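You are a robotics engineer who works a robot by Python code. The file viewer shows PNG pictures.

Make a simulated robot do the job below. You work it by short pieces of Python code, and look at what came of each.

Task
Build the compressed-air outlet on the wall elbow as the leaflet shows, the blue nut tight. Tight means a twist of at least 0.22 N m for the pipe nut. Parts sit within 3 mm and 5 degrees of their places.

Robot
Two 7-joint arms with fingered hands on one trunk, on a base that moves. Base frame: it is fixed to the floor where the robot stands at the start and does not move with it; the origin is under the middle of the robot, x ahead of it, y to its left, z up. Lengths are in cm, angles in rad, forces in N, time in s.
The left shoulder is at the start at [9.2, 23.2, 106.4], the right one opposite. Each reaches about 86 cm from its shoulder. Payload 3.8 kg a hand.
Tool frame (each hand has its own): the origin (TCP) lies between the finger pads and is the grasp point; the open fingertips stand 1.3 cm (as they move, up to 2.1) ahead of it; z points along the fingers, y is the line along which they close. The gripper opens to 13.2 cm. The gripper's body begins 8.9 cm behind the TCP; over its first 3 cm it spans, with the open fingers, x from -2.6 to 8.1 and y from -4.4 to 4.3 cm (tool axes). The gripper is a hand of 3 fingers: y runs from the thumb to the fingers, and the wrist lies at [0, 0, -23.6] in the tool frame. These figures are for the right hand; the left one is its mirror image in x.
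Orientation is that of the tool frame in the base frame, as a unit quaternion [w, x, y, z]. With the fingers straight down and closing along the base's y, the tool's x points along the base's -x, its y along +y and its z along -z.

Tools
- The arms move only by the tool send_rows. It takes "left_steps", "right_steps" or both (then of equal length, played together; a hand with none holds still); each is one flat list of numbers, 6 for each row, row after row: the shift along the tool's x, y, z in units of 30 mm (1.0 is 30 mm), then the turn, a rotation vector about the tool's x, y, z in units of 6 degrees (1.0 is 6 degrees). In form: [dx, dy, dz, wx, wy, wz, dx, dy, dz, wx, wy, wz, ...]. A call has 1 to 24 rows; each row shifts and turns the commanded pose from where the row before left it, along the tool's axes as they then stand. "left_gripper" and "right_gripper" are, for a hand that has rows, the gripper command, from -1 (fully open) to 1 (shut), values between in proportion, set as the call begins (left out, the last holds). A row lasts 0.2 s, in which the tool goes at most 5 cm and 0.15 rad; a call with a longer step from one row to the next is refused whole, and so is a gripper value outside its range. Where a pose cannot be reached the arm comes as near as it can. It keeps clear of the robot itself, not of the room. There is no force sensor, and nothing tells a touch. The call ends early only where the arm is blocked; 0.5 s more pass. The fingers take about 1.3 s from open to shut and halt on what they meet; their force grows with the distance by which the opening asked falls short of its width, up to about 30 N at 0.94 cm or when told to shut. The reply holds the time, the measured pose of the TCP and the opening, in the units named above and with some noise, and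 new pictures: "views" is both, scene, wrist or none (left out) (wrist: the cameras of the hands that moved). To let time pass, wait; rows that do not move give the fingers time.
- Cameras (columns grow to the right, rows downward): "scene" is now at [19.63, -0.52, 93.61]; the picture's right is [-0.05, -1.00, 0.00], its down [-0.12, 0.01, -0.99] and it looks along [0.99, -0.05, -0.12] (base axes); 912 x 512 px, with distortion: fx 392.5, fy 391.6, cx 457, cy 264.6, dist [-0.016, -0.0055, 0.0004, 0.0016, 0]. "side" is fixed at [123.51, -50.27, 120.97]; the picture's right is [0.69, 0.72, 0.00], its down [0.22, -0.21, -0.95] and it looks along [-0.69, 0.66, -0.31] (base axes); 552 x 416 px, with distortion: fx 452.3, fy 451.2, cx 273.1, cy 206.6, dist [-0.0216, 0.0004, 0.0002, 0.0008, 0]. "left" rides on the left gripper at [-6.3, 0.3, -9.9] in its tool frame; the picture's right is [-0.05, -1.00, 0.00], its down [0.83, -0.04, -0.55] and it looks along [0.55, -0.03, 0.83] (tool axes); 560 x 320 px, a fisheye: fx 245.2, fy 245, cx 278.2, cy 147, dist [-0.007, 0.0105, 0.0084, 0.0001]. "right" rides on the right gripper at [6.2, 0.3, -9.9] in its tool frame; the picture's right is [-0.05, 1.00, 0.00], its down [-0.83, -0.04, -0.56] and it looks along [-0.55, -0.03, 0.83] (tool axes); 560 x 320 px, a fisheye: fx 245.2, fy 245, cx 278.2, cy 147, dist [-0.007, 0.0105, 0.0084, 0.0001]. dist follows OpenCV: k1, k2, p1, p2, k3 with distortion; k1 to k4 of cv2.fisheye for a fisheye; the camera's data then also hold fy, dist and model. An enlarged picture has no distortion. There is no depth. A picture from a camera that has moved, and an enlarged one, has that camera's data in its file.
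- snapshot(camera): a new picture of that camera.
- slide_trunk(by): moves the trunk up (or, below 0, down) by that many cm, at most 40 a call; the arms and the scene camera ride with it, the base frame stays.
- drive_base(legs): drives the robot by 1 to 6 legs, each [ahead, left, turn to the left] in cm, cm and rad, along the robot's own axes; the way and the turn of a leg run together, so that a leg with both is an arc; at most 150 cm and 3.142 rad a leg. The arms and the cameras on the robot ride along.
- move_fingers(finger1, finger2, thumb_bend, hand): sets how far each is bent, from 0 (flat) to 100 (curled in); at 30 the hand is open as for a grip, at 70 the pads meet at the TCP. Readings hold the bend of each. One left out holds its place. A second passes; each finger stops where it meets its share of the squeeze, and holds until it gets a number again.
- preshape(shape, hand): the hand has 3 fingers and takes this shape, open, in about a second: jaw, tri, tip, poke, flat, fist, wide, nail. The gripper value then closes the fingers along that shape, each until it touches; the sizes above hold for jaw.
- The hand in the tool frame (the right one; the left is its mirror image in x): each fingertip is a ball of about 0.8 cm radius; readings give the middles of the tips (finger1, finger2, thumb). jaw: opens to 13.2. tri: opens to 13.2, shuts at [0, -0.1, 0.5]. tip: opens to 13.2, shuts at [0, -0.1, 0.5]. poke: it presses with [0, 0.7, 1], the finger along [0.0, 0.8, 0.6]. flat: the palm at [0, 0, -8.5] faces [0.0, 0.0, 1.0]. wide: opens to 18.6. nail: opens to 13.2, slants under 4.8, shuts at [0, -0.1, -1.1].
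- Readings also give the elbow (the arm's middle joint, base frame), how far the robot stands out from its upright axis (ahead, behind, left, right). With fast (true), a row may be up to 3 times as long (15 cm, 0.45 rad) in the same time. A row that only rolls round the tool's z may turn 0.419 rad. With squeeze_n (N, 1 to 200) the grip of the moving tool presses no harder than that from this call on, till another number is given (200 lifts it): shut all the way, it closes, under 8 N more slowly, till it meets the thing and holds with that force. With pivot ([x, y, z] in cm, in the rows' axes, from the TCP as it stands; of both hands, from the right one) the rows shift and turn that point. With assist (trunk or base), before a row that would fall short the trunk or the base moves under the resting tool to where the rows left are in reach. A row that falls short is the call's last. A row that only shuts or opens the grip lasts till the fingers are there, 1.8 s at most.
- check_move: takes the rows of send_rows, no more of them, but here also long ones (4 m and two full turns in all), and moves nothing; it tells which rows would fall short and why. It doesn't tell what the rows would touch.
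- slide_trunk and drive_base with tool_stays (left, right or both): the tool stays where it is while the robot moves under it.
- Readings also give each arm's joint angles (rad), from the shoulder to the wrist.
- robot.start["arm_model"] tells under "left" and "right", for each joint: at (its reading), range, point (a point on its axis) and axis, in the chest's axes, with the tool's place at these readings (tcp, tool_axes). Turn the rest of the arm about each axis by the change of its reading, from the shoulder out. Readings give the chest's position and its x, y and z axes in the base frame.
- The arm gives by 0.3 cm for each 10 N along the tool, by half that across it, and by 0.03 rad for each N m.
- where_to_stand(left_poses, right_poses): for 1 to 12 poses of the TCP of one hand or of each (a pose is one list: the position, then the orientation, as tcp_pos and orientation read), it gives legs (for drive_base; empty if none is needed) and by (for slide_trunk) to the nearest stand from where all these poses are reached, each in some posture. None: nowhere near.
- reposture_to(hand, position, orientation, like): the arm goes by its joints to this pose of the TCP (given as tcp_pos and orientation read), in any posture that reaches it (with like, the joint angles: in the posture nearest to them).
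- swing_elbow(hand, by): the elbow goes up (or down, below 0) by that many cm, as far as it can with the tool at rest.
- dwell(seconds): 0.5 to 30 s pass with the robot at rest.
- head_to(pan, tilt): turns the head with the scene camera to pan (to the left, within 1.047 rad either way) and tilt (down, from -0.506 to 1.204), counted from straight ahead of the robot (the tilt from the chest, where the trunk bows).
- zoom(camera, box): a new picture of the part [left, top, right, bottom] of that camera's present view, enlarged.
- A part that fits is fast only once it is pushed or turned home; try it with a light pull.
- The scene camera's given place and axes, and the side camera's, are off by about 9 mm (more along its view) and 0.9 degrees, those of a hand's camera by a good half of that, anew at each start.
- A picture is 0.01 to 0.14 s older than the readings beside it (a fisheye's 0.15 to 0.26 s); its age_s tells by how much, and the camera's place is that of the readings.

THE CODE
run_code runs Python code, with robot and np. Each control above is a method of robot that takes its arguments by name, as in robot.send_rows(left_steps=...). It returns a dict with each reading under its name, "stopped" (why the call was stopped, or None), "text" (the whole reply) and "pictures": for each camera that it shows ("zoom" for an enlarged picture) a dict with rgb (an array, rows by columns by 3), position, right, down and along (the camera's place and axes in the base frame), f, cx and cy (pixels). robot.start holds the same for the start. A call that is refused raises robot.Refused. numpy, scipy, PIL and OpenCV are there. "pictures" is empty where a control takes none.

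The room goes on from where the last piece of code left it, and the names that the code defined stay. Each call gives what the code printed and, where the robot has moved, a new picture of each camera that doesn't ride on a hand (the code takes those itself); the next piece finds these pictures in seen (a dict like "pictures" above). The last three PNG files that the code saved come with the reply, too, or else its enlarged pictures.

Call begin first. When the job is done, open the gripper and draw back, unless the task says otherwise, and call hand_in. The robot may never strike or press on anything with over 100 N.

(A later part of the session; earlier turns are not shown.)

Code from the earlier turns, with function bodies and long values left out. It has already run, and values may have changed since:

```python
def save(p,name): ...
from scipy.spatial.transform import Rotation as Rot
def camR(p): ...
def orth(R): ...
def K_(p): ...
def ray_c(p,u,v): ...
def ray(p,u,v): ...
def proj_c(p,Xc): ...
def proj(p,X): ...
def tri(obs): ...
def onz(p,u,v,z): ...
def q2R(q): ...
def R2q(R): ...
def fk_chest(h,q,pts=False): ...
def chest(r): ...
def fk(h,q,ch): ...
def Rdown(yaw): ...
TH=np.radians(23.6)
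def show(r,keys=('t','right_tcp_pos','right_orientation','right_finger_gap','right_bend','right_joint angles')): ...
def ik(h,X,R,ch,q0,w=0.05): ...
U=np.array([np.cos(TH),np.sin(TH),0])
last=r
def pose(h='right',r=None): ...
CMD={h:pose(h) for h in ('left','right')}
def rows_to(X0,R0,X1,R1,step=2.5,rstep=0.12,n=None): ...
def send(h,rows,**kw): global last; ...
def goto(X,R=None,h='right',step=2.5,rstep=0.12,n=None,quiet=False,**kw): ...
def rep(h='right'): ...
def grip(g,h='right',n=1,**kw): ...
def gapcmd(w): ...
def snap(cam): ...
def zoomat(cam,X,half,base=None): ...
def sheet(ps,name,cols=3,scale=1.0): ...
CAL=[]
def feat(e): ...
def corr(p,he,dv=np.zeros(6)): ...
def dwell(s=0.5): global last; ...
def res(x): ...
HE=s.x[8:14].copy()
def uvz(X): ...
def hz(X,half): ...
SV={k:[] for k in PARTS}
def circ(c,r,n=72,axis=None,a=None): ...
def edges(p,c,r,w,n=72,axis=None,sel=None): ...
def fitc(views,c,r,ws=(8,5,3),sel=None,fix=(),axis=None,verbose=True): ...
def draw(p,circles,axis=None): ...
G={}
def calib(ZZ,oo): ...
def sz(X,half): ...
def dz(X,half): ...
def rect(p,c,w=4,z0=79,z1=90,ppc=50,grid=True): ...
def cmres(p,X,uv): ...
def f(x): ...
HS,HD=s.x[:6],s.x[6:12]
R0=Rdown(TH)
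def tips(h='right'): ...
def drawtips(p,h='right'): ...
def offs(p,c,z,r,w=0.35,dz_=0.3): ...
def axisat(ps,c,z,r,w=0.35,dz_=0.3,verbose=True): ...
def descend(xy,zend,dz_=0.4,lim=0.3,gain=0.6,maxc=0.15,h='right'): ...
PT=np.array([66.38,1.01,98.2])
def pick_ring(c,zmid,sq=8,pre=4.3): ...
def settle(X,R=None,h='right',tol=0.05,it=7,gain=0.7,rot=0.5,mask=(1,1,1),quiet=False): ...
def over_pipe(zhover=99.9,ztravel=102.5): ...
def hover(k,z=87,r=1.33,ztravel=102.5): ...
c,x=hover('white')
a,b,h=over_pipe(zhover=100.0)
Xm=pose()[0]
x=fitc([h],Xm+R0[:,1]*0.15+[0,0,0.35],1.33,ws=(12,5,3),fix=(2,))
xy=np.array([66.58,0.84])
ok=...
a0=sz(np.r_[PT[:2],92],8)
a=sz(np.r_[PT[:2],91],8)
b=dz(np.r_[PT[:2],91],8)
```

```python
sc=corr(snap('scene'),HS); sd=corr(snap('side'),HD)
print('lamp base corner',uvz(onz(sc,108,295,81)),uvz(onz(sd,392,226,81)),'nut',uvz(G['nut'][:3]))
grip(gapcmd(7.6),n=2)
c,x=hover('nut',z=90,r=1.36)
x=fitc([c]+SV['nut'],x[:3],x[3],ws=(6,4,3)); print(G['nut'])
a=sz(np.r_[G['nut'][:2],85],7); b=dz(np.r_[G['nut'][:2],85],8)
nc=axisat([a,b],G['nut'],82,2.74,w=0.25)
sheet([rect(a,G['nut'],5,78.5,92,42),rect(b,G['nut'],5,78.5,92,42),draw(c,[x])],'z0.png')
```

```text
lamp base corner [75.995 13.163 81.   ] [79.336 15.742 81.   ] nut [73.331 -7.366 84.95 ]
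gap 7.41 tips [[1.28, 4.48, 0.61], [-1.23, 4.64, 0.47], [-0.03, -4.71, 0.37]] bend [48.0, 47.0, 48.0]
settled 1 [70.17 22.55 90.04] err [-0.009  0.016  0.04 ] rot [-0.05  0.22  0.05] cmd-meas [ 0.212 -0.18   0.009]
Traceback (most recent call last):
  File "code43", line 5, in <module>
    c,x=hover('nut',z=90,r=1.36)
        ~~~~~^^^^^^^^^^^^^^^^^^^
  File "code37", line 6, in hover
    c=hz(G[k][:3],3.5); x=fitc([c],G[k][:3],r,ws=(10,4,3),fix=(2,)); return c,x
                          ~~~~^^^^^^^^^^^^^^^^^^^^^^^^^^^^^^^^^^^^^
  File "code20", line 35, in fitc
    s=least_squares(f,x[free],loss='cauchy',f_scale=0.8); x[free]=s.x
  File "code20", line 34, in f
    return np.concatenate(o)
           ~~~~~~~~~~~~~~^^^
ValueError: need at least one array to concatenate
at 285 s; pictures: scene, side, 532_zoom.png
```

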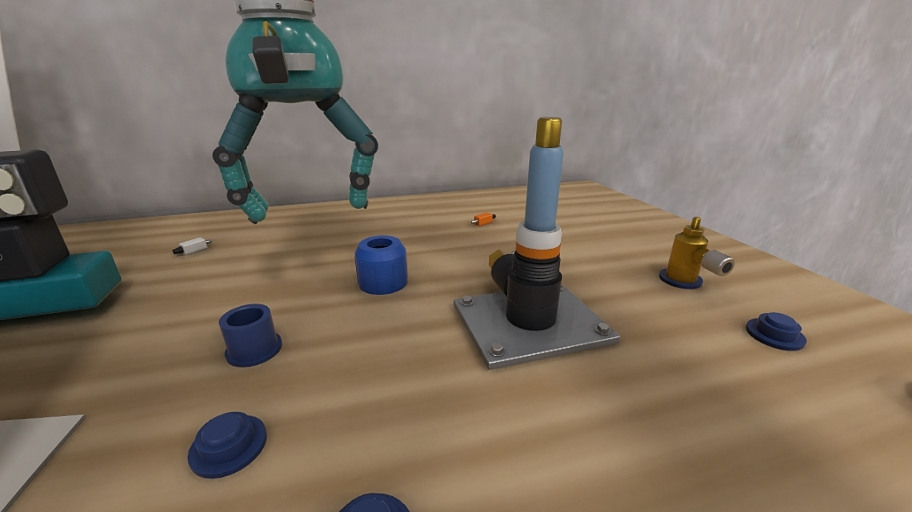

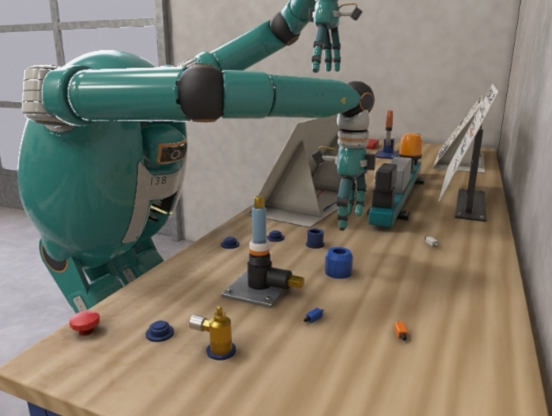

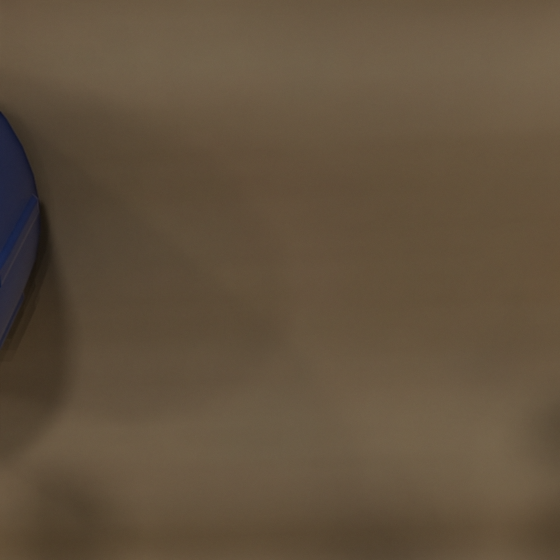

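```python
sc=corr(snap('scene'),HS); sd=corr(snap('side'),HD)
X,e=tri([(sc,381,242),(sd,339,251)]); print(X,uvz(X),e)
dwell(1.5)
a=sz(X-[0,0,2],6); b=dz(X-[0,0,2],7); c=hz(X,5)
x=fitc([a,b,c],X,1.36,ws=(14,8,4,3))
sheet([rect(a,x,5,78.5,89,42),rect(b,x,5,78.5,89,42),draw(c,[x])],'z0.png')
```

```text
[72.685 16.562 85.068] [ 73.237 -13.923  85.068] [0.014 0.014]
  c [72.74  16.619 85.012] dia 2.76 n 170 med 0.35
at 287 s; pictures: scene, side, z0.png
```

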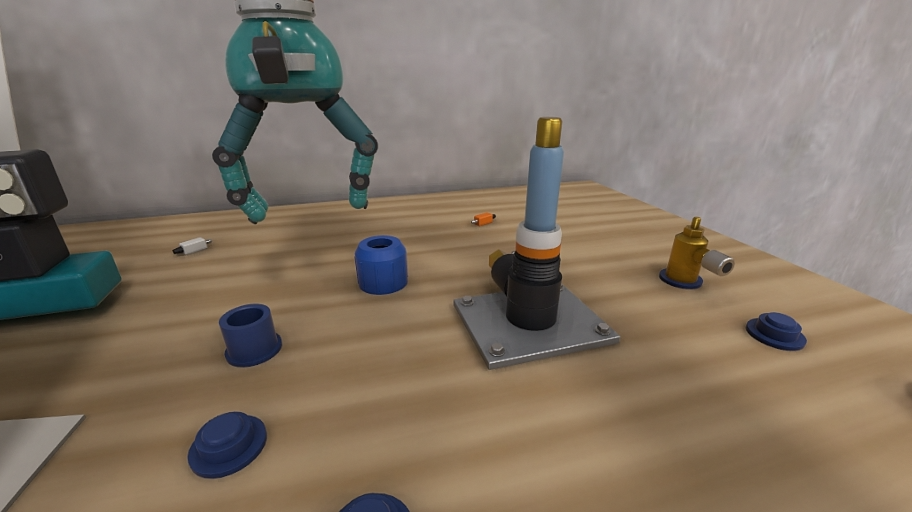

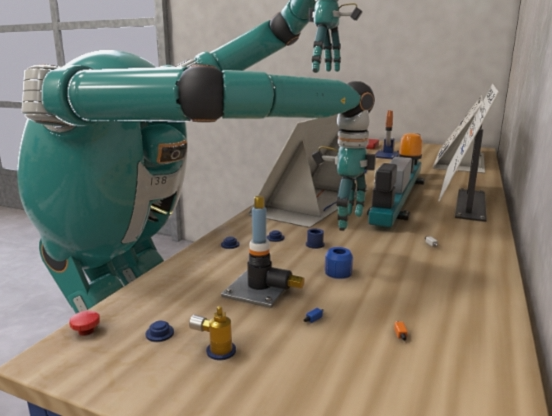

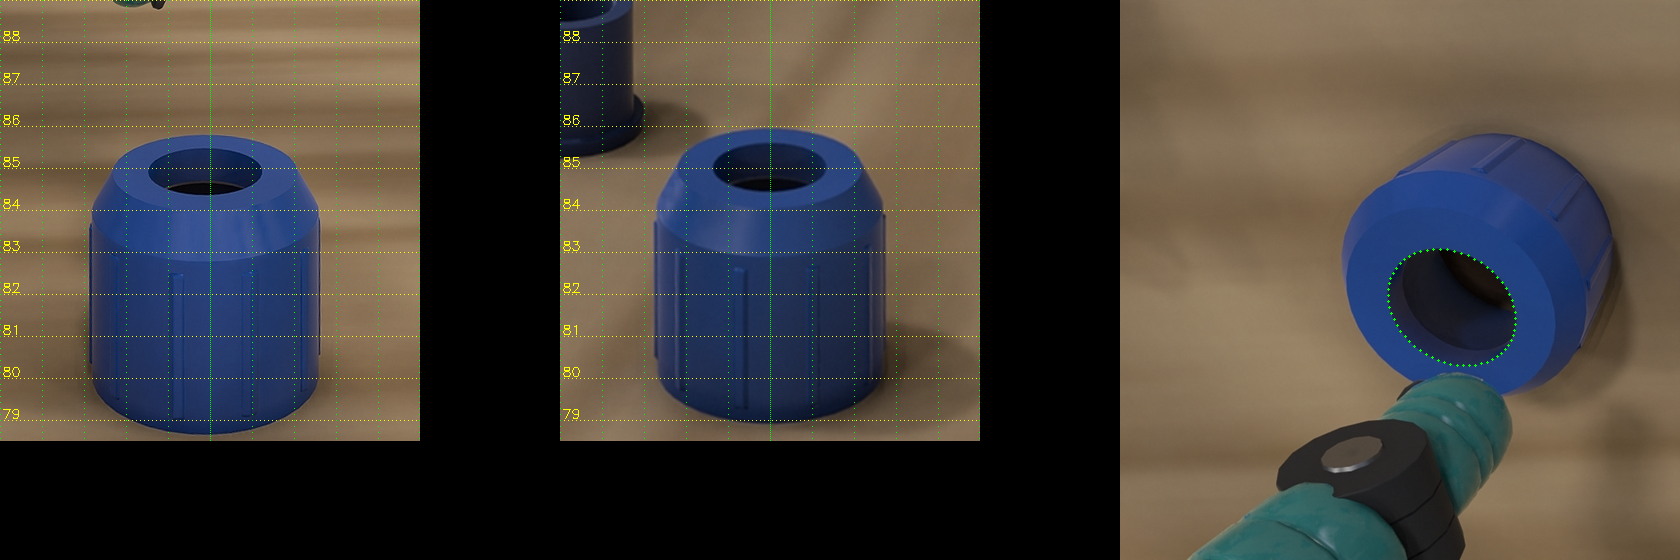

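```python
G['nut']=x.copy()
X=np.r_[x[:2],89.0]-R0[:,1]*0.05
goto(X,R0,step=1.5,quiet=True); settle(X,R0)
c=hz(G['nut'][:3],4); x2=fitc([c],G['nut'][:3],1.37,ws=(10,4,3),fix=(2,))
if np.linalg.norm(x2[:2]-x[:2])<0.3:
    X=np.r_[(x[:2]+x2[:2])/2,84.1]-R0[:,1]*0.05
    goto(CMD['right'][0]+X-pose()[0],step=1.0,quiet=True); settle(X,R0)
a=sz(np.r_[G['nut'][:2],85],7); b=dz(np.r_[G['nut'][:2],85],8); c=hz(G['nut'][:3],5)
sheet([rect(a,x,6,78.5,89,45),rect(b,x,6,78.5,89,45),draw(c,[x2])],'z0.png')
```

```text
settled 5 [72.81 16.61 89.04] err [0.05  0.037 0.04 ] rot [-0.14  0.09  0.05] cmd-meas [ 0.175 -0.272 -0.033]
  c [72.628 16.583 85.012] dia 2.787 n 71 med 0.24
settled 6 [72.85 16.43 84.22] err [ 0.146 -0.125  0.12 ] rot [-0.14  0.09  0.05] cmd-meas [ 0.204 -0.136 -0.006]
at 295 s; pictures: scene, side, z0.png
```

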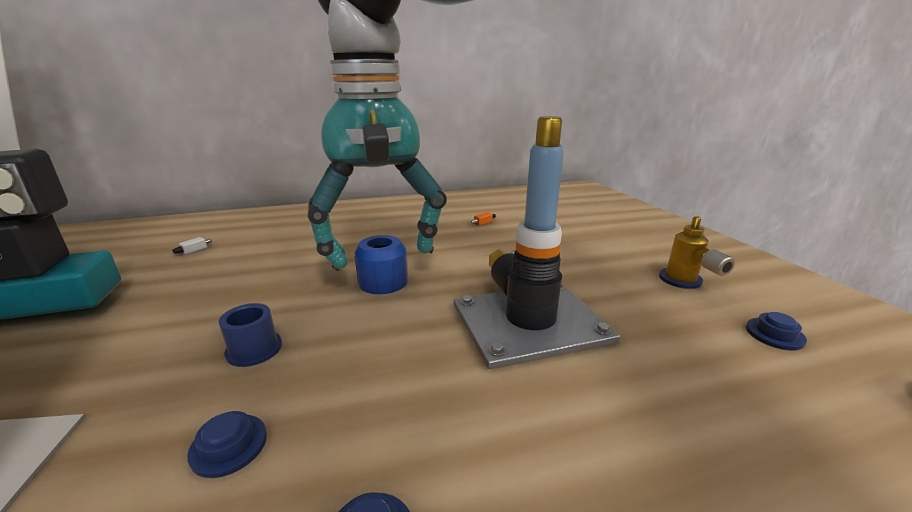

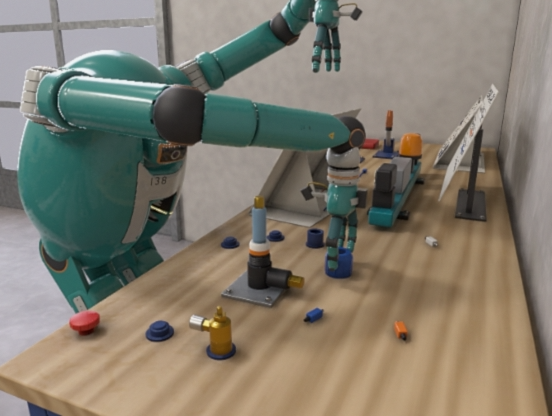

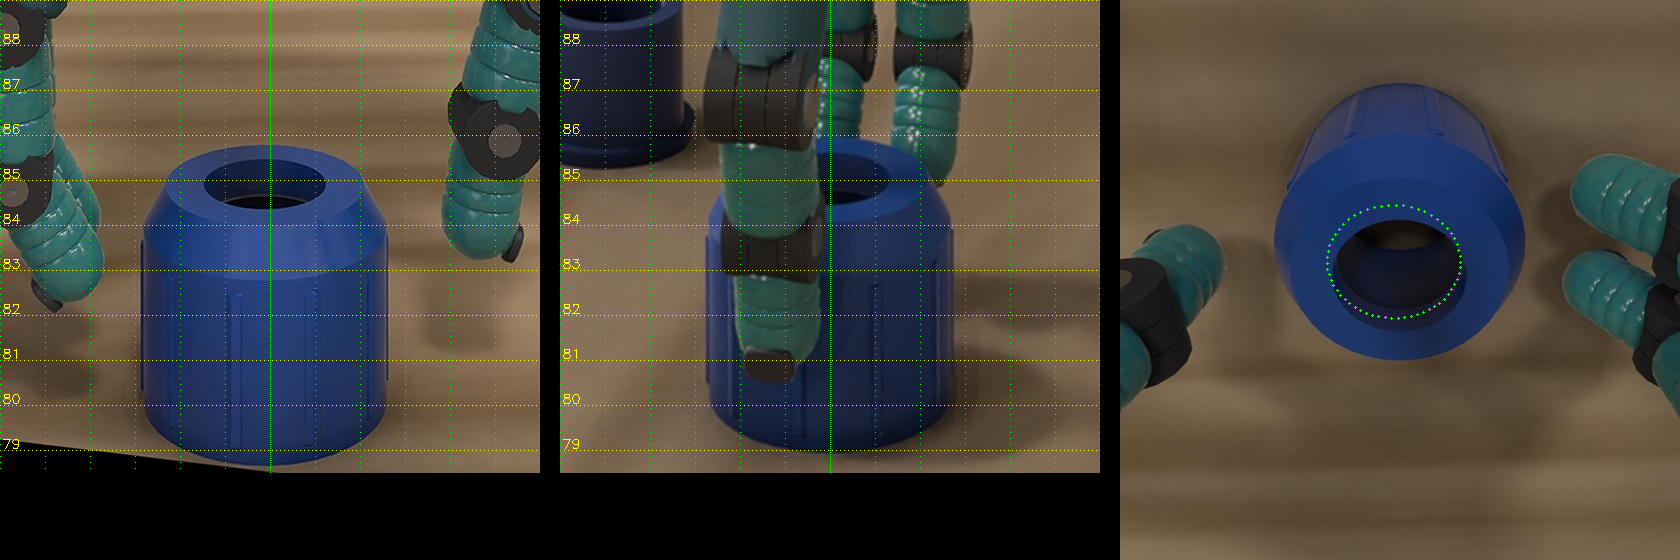

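```python
for i in range(3):
    dwell(); rep()
c=hz(G['nut'][:3],5); x3=fitc([c],G['nut'][:3],1.37,ws=(14,6,3),fix=(2,))
X=np.r_[72.70,16.63,84.1]-R0[:,1]*0.05
for i in range(3):
    goto(CMD['right'][0]+0.7*(X-pose()[0]),n=1); dwell(); rep()
c=hz(G['nut'][:3],5); x3=fitc([c],G['nut'][:3],1.37,ws=(14,6,3),fix=(2,))
```

```text
t 295.4 pos [72.84 16.43 84.24] err [-0.214  0.136  0.026] rot err deg [-0.14  0.09  0.05] gap 7.41 q [ 1.8   0.61 -1.44  1.13  1.62 -1.4  -0.68]
t 295.9 pos [72.84 16.43 84.23] err [-0.214  0.136  0.016] rot err deg [-0.14  0.09  0.05] gap 7.41 q [ 1.8   0.61 -1.44  1.13  1.62 -1.4  -0.68]
t 296.4 pos [72.84 16.43 84.23] err [-0.214  0.136  0.016] rot err deg [-0.14  0.09  0.05] gap 7.41 q [ 1.8   0.61 -1.44  1.13  1.62 -1.4  -0.68]
  c [72.8   16.853 85.012] dia 2.821 n 72 med 0.22
t 296.9 pos [72.8  16.66 84.11] err [-0.17   0.258 -0.013] rot err deg [-0.14  0.09  0.05] gap 7.41 q [ 1.79  0.61 -1.44  1.12  1.62 -1.4  -0.68]
t 297.4 pos [72.8  16.66 84.13] err [-0.17   0.258  0.007] rot err deg [-0.14  0.09  0.05] gap 7.41 q [ 1.79  0.61 -1.44  1.12  1.62 -1.4  -0.68]
t 297.9 pos [72.69 16.62 84.1 ] err [-0.224  0.271 -0.002] rot err deg [-0.11 -0.02  0.17] gap 7.41 q [ 1.79  0.61 -1.44  1.13  1.62 -1.4  -0.68]
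t 298.4 pos [72.7  16.61 84.09] err [-0.214  0.261 -0.012] rot err deg [-0.16  0.2   0.05] gap 7.41 q [ 1.79  0.61 -1.44  1.13  1.62 -1.4  -0.68]
t 298.7 pos [72.7  16.61 84.09] err [-0.228  0.279 -0.019] rot err deg [-0.16  0.2   0.05] gap 7.41 q [ 1.79  0.61 -1.44  1.13  1.62 -1.4  -0.68]
t 299.2 pos [72.69 16.49 84.08] err [-0.238  0.159 -0.029] rot err deg [-0.05  0.22  0.05] gap 7.41 q [ 1.79  0.61 -1.44  1.13  1.62 -1.4  -0.68]
  c [72.739 16.599 85.012] dia 2.789 n 72 med 0.21
at 299 s; pictures: scene, side, 571_zoom.png, 579_zoom.png
```

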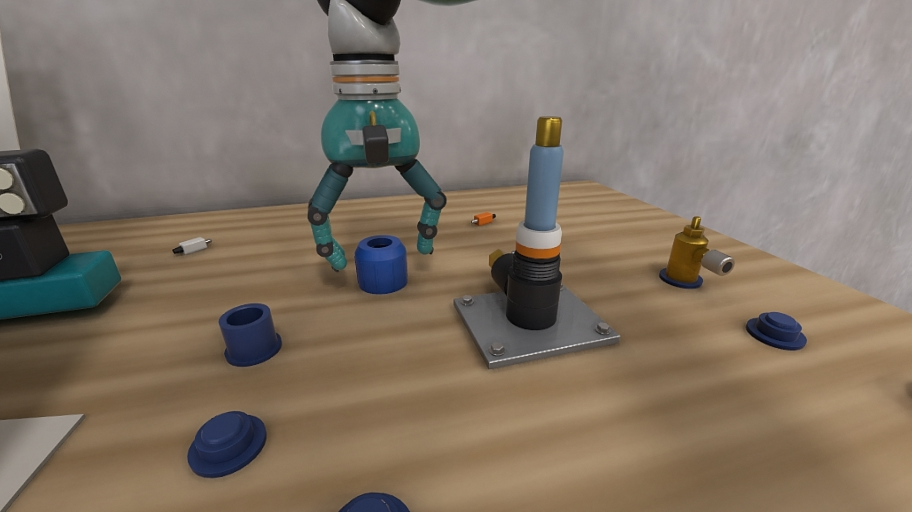

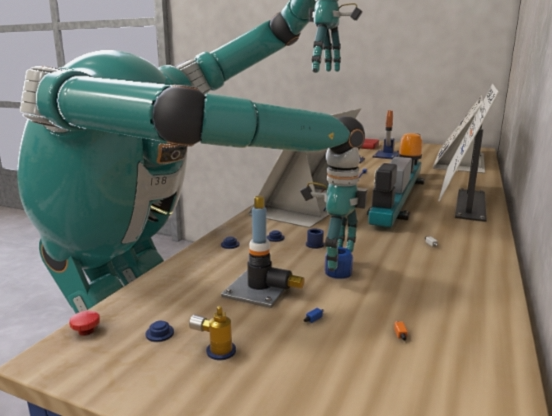

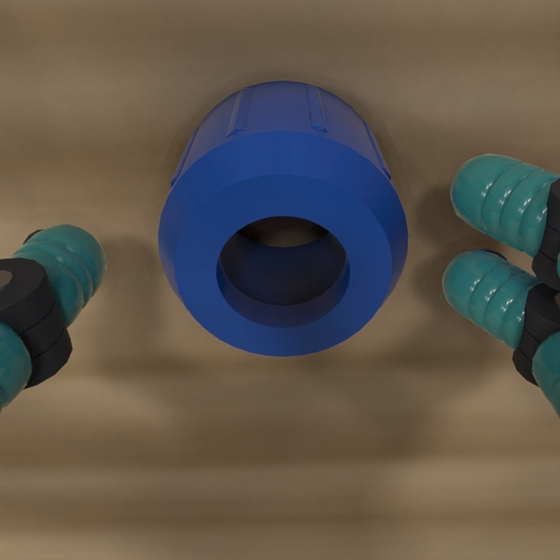

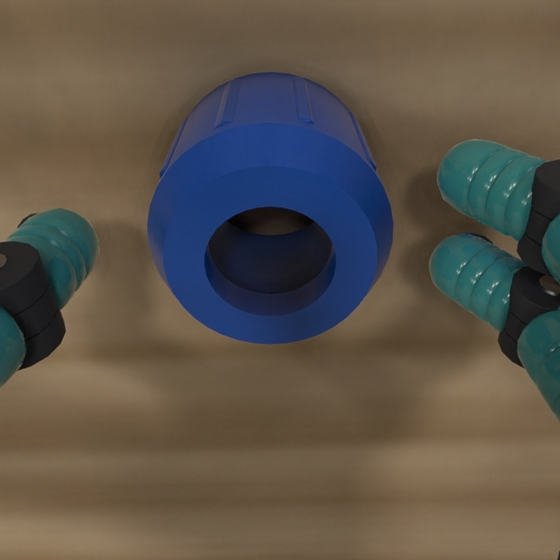

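```python
allh=CAL+[p for k in SV for p in SV[k]]
ms=[]
for z in CAL: 
    p=corr(z,HE); X,R=z['tool']['right']; ms.append((R.T@(p['position']-X),R.T@orth(camR(p))))
for k in SV:
    for p in SV[k]:
        X,R=p['tool']['right']; ms.append((R.T@(p['position']-X),R.T@orth(camR(p))))
MP=np.mean([m[0] for m in ms],0); MR=orth(np.mean([m[1] for m in ms],0)); print(MP,np.std([m[0] for m in ms],0))
def avgpose(n=5,h='right'):
    Xs=[];Ws=[]
    for i in range(n):
        d=np.array([0,0,0.012*(-1)**i]) if i<n-n%2 else np.zeros(3)
        goto(CMD[h][0]+d,n=1,quiet=True,h=h); X,R=pose(h); Xs.append(X-CMD[h][0]); Ws.append(Rot.from_matrix(R@CMD[h][1].T).as_rotvec())
    return CMD[h][0]+np.mean(Xs,0),Rot.from_rotvec(np.mean(Ws,0)).as_matrix()@CMD[h][1],np.std(Xs,0)
def htool(Xt,half):
    """hand picture with the camera placed in the tool frame"""
    X,R=pose(); z=zoomat('right',X+R@np.array(Xt),half); z['position']=MP.copy(); z['right'],z['down'],z['along']=MR.T; return z
Xa,Ra,sd_=avgpose(6); print(Xa,Xa-CMD['right'][0],sd_)
c=htool([0,0,-1],4); x=fitc([c],[0,0,-(85.0-Xa[2])],1.38,ws=(14,6,3),fix=(2,))
grip(gapcmd(6.0),n=2); grip(1,n=6,squeeze_n=15)
goto(CMD['right'][0]+[0,0,1.2],step=0.4,quiet=True); goto(CMD['right'][0]+[0,0,4],step=1)
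c=htool([0,0,-1],4); x=fitc([c],[0,0,-(85.0-Xa[2])],1.38,ws=(14,6,3),fix=(3,))
a=sz(np.r_[G['nut'][:2],88],7); b=dz(np.r_[G['nut'][:2],88],8)
sheet([rect(a,G['nut'],5,83,93,50),rect(b,G['nut'],5,83,93,50),draw(c,[x])],'z0.png')
```

```text
[  6.134   0.482 -10.17 ] [0.101 0.092 0.13 ]
[72.69  16.495 84.064] [-0.238  0.164 -0.045] [0.    0.005 0.006]
  c [-0.148  0.122 -0.936] dia 2.813 n 71 med 0.23
gap 5.91 tips [[1.18, 3.74, 0.66], [-1.23, 3.8, 0.44], [-0.03, -3.91, 0.49]] bend [52.0, 52.0, 52.0]
gap 4.58 tips [[1.17, 3.11, 0.44], [-1.21, 3.06, 0.57], [0.02, -3.06, 0.44]] bend [56.0, 56.0, 56.0]
t 306.3 pos [72.71 16.53 89.27] err [-0.218  0.199 -0.039] rot err deg [-0.02  0.11  0.05] gap 4.57 q [ 1.87  0.65 -1.42  1.16  1.67 -1.48 -0.67]
  c [-0.002  0.118 -1.189] dia 2.76 n 71 med 0.23
at 306 s; pictures: scene, side, z0.png
```

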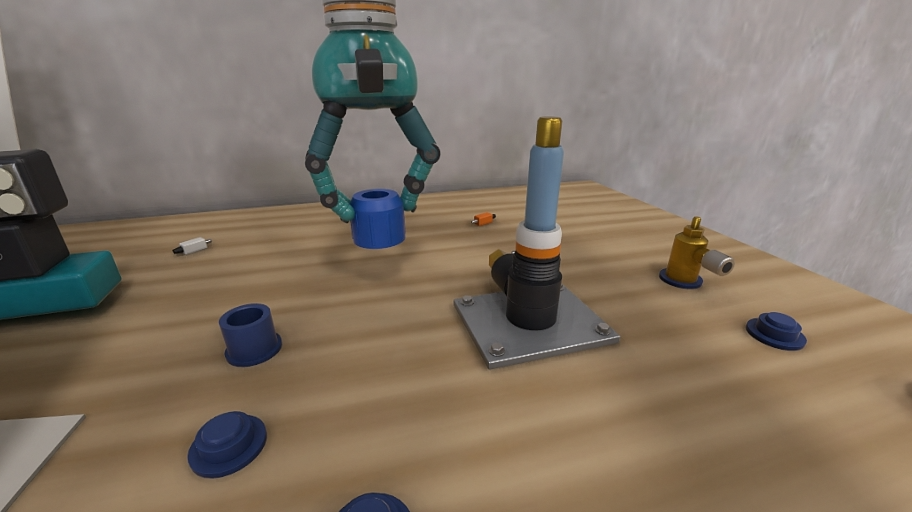

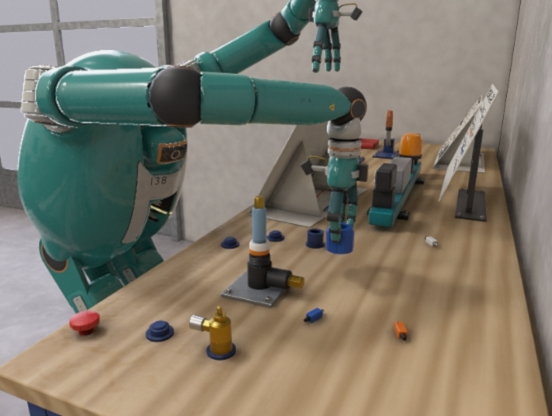

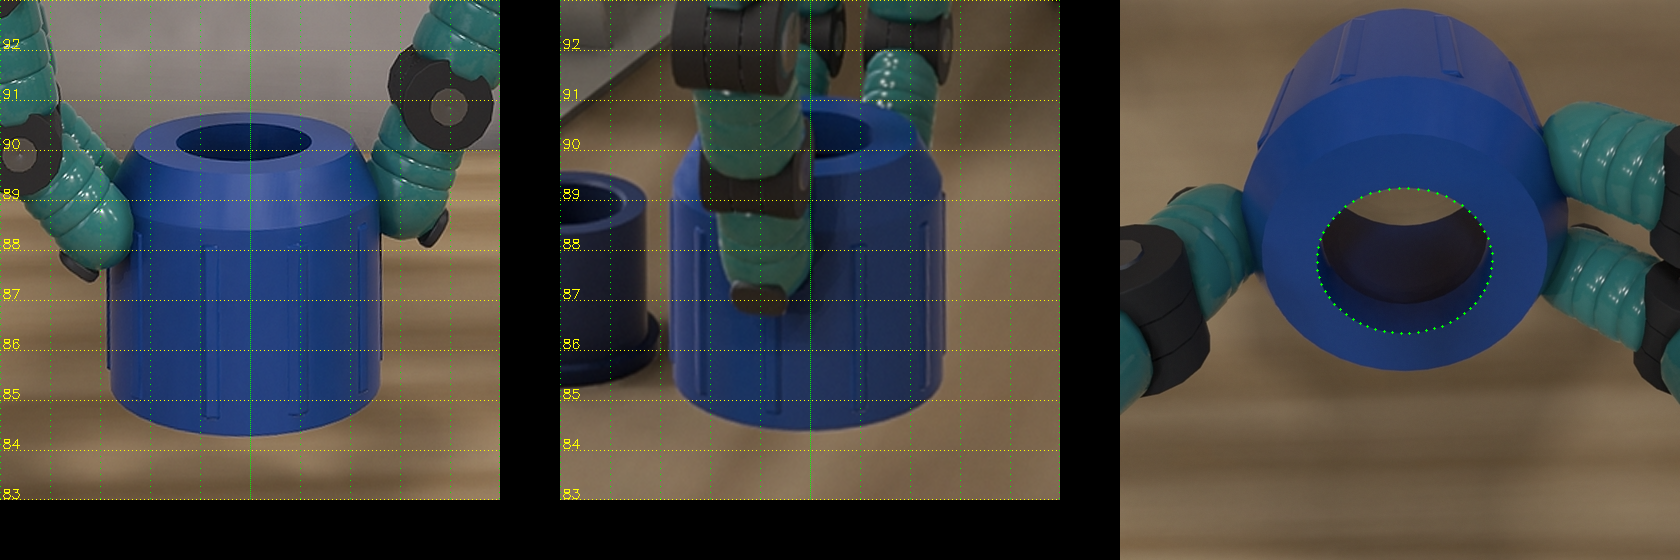

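```python
YAW=np.radians(130); RS=Rdown(TH+YAW)
goto(np.r_[CMD['right'][0][:2],105],R0,step=2,quiet=True)
Xn=np.r_[66.42,0.98,105]-RS[:,1]*0.12
goto(Xn+[0.1,-0.12,0],RS,step=2,rstep=0.14)
goto(CMD['right'][0]+[0,0,-1.9],step=1)
a=sz(PT+[0,0,2],6); b=dz(PT+[0,0,2],6)
for zz in (99.8,100.6): axisat([a,b],PT,zz,2.72,w=0.45)
pp=axisat([a,b],PT,97.0,0.9,w=0.3)
sheet([rect(a,PT,4,95,105,55),rect(b,PT,4,95,105,55),htool([0,0,0],4)],'z0.png')
```

```text
t 312.2 pos [ 66.36   1.16 104.89] err [-0.213  0.193 -0.11 ] rot err deg [0.19 0.31 0.38] gap 4.57 q [ 1.89  1.18 -1.09  1.79  1.83 -1.78 -2.76]
t 313.1 pos [ 66.66   1.16 102.92] err [ 0.087  0.193 -0.18 ] rot err deg [ 0.09 -0.14  0.16] gap 4.57 q [ 1.89  1.19 -1.13  1.82  1.82 -1.74 -2.75]
z 99.8 off [-0.07 -0.11] width [5.402 5.379] -> dxy [-0.275  0.099]
z 100.6 off [-0.072 -0.117] width [5.407 5.368] -> dxy [-0.29   0.103]
z 97.0 off [ 0.012 -0.009] width [1.757 1.8  ] -> dxy [ 0.    -0.012]
at 313 s; pictures: scene, side, z0.png
```

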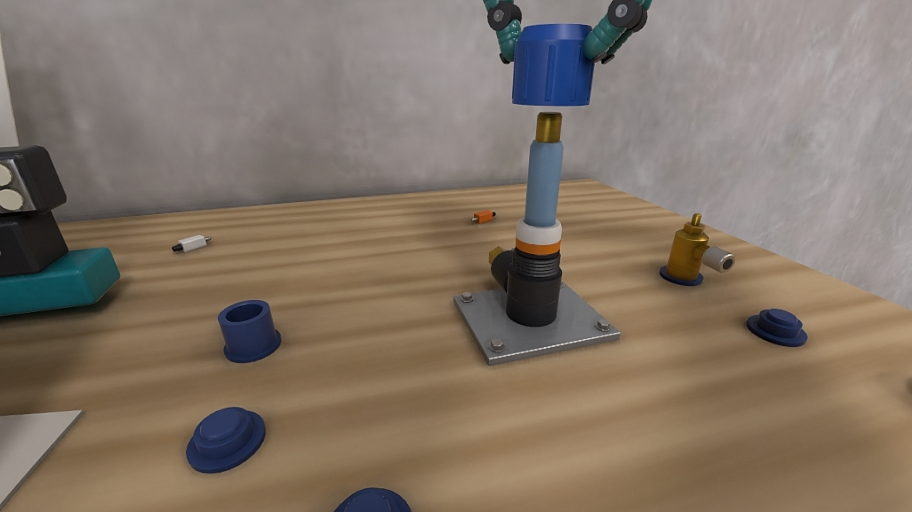

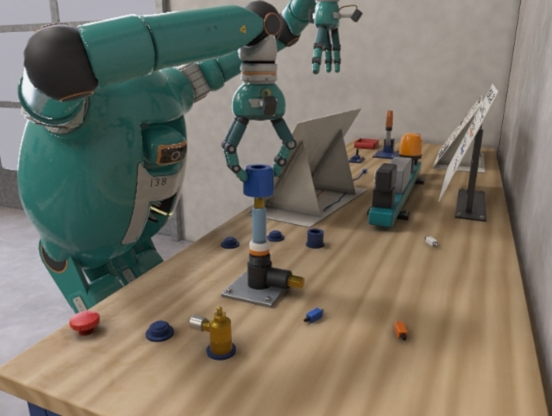

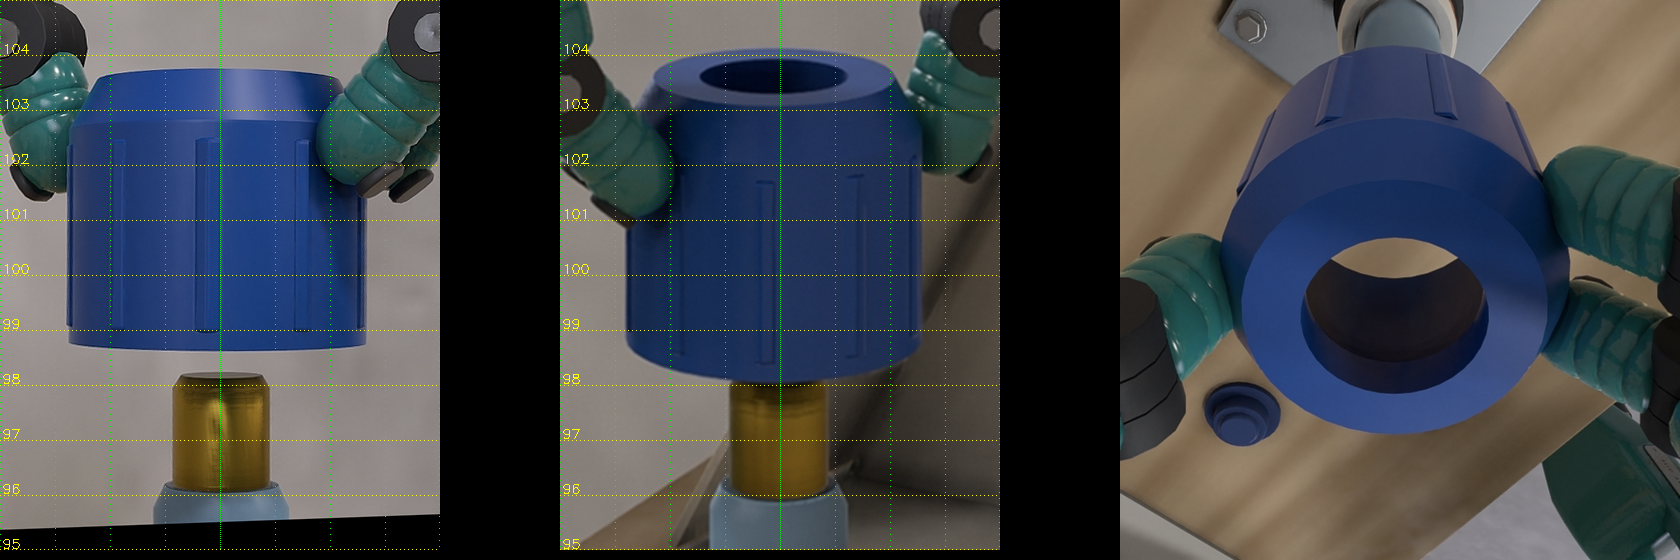

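```python
def nut_off(zn,zp,rp=1.25,show=False):
    a=sz(np.r_[PT[:2],(zn+zp)/2],7); b=dz(np.r_[PT[:2],(zn+zp)/2],7)
    n=axisat([a,b],PT,zn,2.71,w=0.35); p=axisat([a,b],PT,zp,rp,w=0.25)
    print('nut - pipe',n-p); return n-p,a,b
goto(CMD['right'][0]+[0.28,-0.11,-3.0],step=0.8)
d,a,b=nut_off(97,93.5)
goto(CMD['right'][0]+np.r_[-0.8*d,-2.7],step=0.6)
d,a,b=nut_off(94.3,91.3)
sheet([rect(a,PT,4,88,100,50),rect(b,PT,4,88,100,50),htool([0,0,0],4)],'z0.png')
```

```text
t 314.3 pos [ 66.61   1.21 100.17] err [-0.243  0.353  0.07 ] rot err deg [ 0.2  -0.16  0.27] gap 4.57 q [ 1.83  1.19 -1.15  1.85  1.77 -1.68 -2.75]
z 97 off [-0.122  0.051] width [5.38  5.302] -> dxy [-0.068  0.129]
z 93.5 off [ 0.045 -0.016] width [2.465 2.469] -> dxy [ 0.03  -0.048]
nut - pipe [-0.098  0.177]
t 315.8 pos [66.79  0.91 97.3 ] err [-0.142  0.195 -0.1  ] rot err deg [ 0.2  -0.16  0.27] gap 4.61 q [ 1.78  1.19 -1.16  1.87  1.72 -1.64 -2.75]
z 94.3 off [0.042 0.066] width [5.263 5.38 ] -> dxy [ 0.166 -0.06 ]
z 91.3 off [ 0.036 -0.01 ] width [2.465 2.463] -> dxy [ 0.028 -0.039]
nut - pipe [ 0.138 -0.021]
at 316 s; pictures: scene, side, z0.png
```

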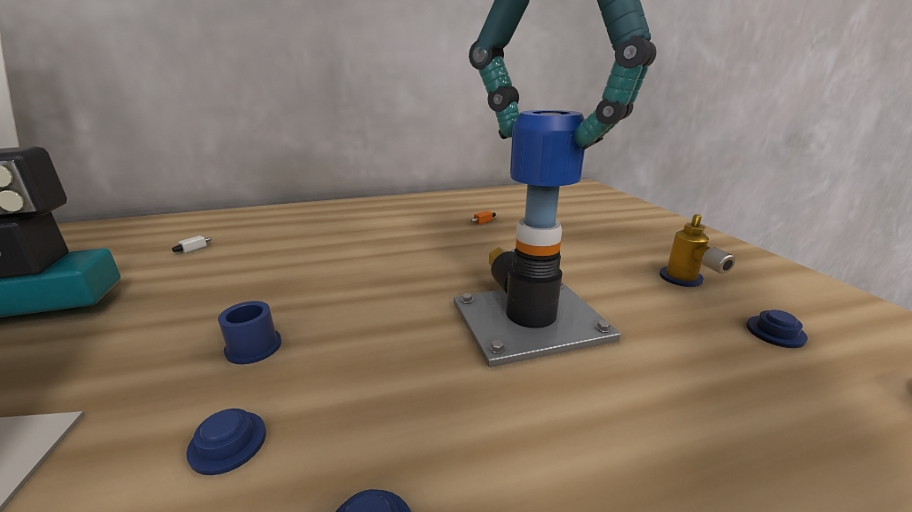

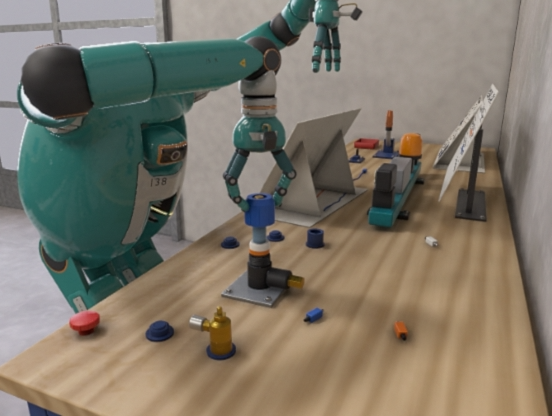

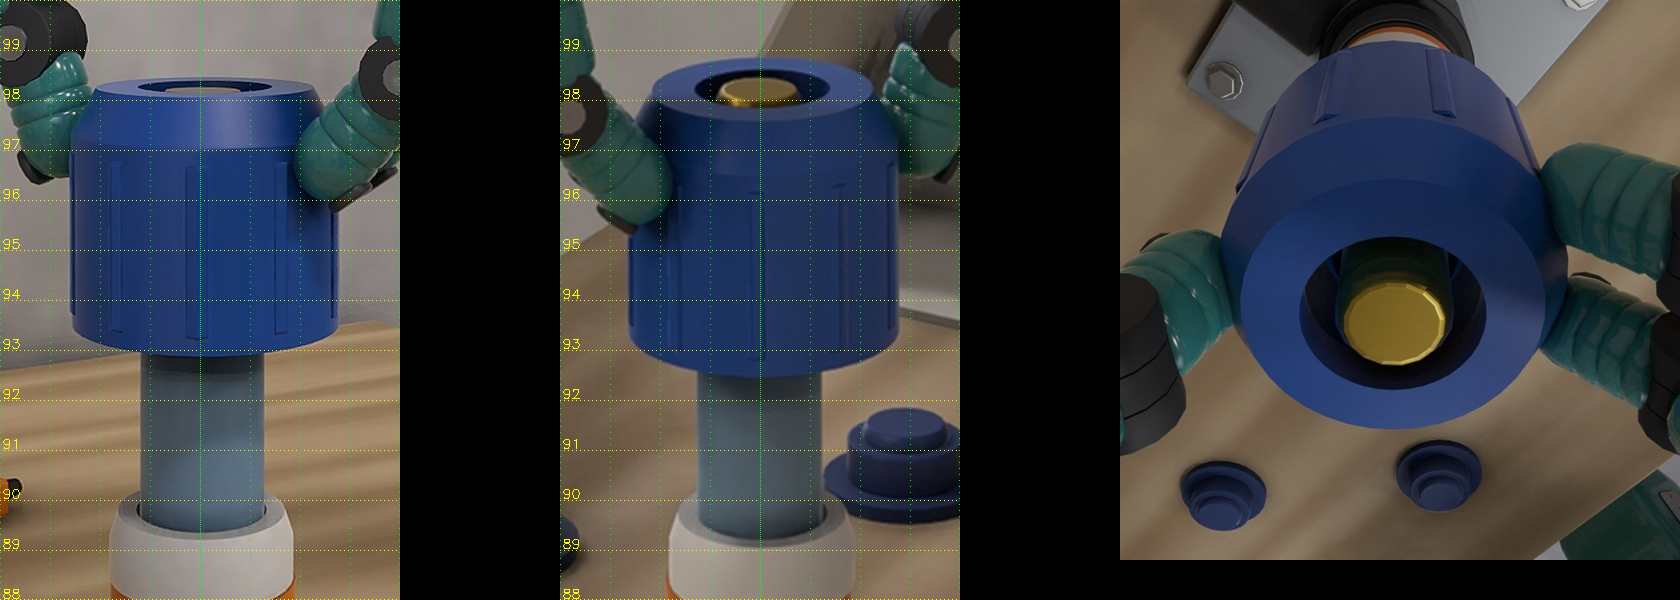

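```python
goto(CMD['right'][0]+np.r_[-0.11,0.04,-2.6],step=0.4)
d,a,b=nut_off(91.8,96.9,0.9)
if np.linalg.norm(d)<0.3:
    goto(CMD['right'][0]+np.r_[-0.7*d,-1.6],step=0.4)
    d,a,b=nut_off(90.2,95,1.25)
sheet([rect(a,PT,4,85,99,45),rect(b,PT,4,85,99,45),htool([0,0,0],4)],'z0.png')
```

```text
t 317.5 pos [66.67  0.94 94.75] err [-0.152  0.185 -0.05 ] rot err deg [ 0.2  -0.16  0.27] gap 4.61 q [ 1.73  1.18 -1.18  1.89  1.68 -1.6  -2.74]
z 91.8 off [-0.02   0.056] width [5.36  5.331] -> dxy [0.069 0.013]
z 96.9 off [ 0.03  -0.045] width [1.761 1.728] -> dxy [-0.039 -0.027]
nut - pipe [0.108 0.039]
t 318.8 pos [66.62  0.94 93.1 ] err [-0.126  0.212 -0.1  ] rot err deg [ 0.2  -0.16  0.27] gap 4.61 q [ 1.7   1.17 -1.2   1.89  1.65 -1.56 -2.74]
z 90.2 off [0.048 0.034] width [5.361 5.425] -> dxy [ 0.119 -0.061]
z 95 off [ 0.03  -0.011] width [2.474 2.459] -> dxy [ 0.02  -0.032]
nut - pipe [ 0.099 -0.029]
at 319 s; pictures: scene, side, z0.png
```

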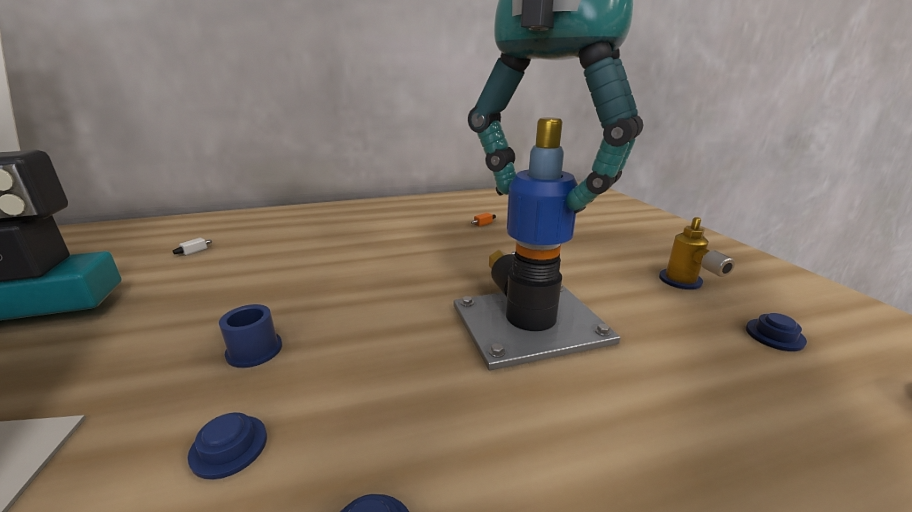

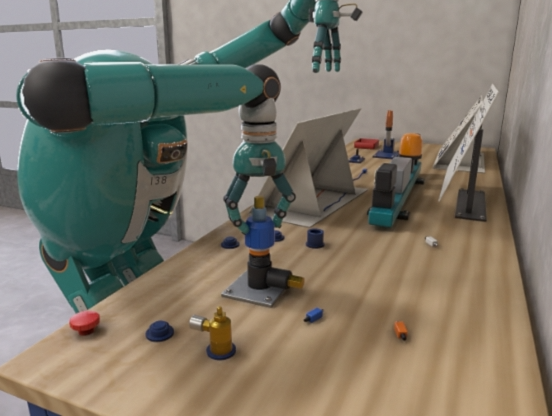

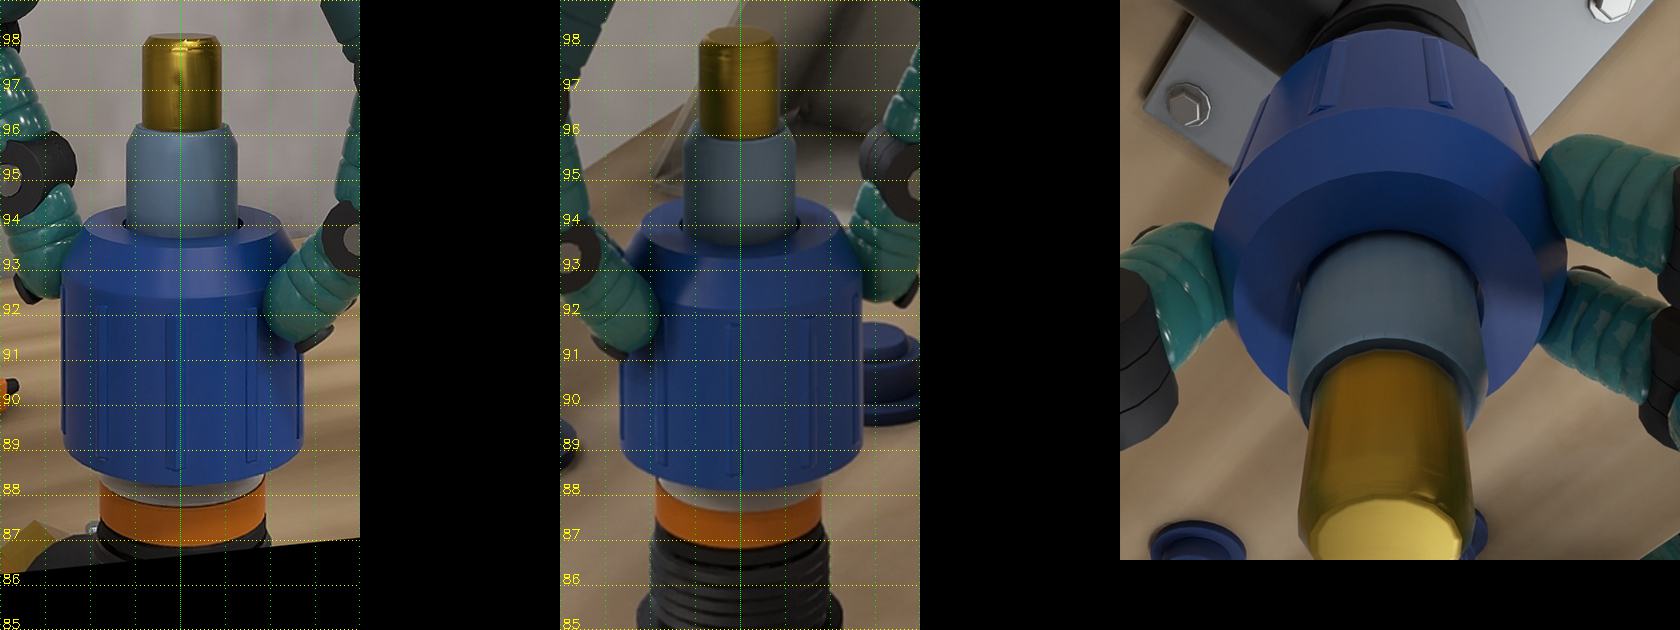

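```python
goto(CMD['right'][0]+np.r_[-0.08,0.02,-1.0],step=0.35)
for i in range(12):
    goto(CMD['right'][0]+[0,0,-0.25],n=1,quiet=True); X=pose()[0]; lag=X[2]-CMD['right'][0][2]
    print(X,round(lag,2),last['right_finger_gap'])
    if lag>0.17 or X[2]<89.7: break
a=sz(np.r_[PT[:2],90],8); b=dz(np.r_[PT[:2],90],8)
sheet([rect(a,PT,4,84,97,50),rect(b,PT,4,84,97,50),htool([0,0,0],4)],'z0.png')
```

```text
t 319.7 pos [66.51  0.91 92.12] err [-0.156  0.162 -0.08 ] rot err deg [ 0.2  -0.16  0.27] gap 4.61 q [ 1.68  1.17 -1.21  1.9   1.63 -1.55 -2.74]
[66.58  1.04 91.93] -0.02 4.61
[66.59  1.01 91.59] -0.11 4.61
[66.52  1.12 91.43] -0.02 4.61
[66.49  0.96 91.19] -0.01 4.61
[66.56  0.96 90.96] 0.01 4.61
[66.51  0.98 90.68] -0.02 4.6
[66.52  1.   90.65] 0.2 4.54
at 323 s; pictures: scene, side, z0.png
```

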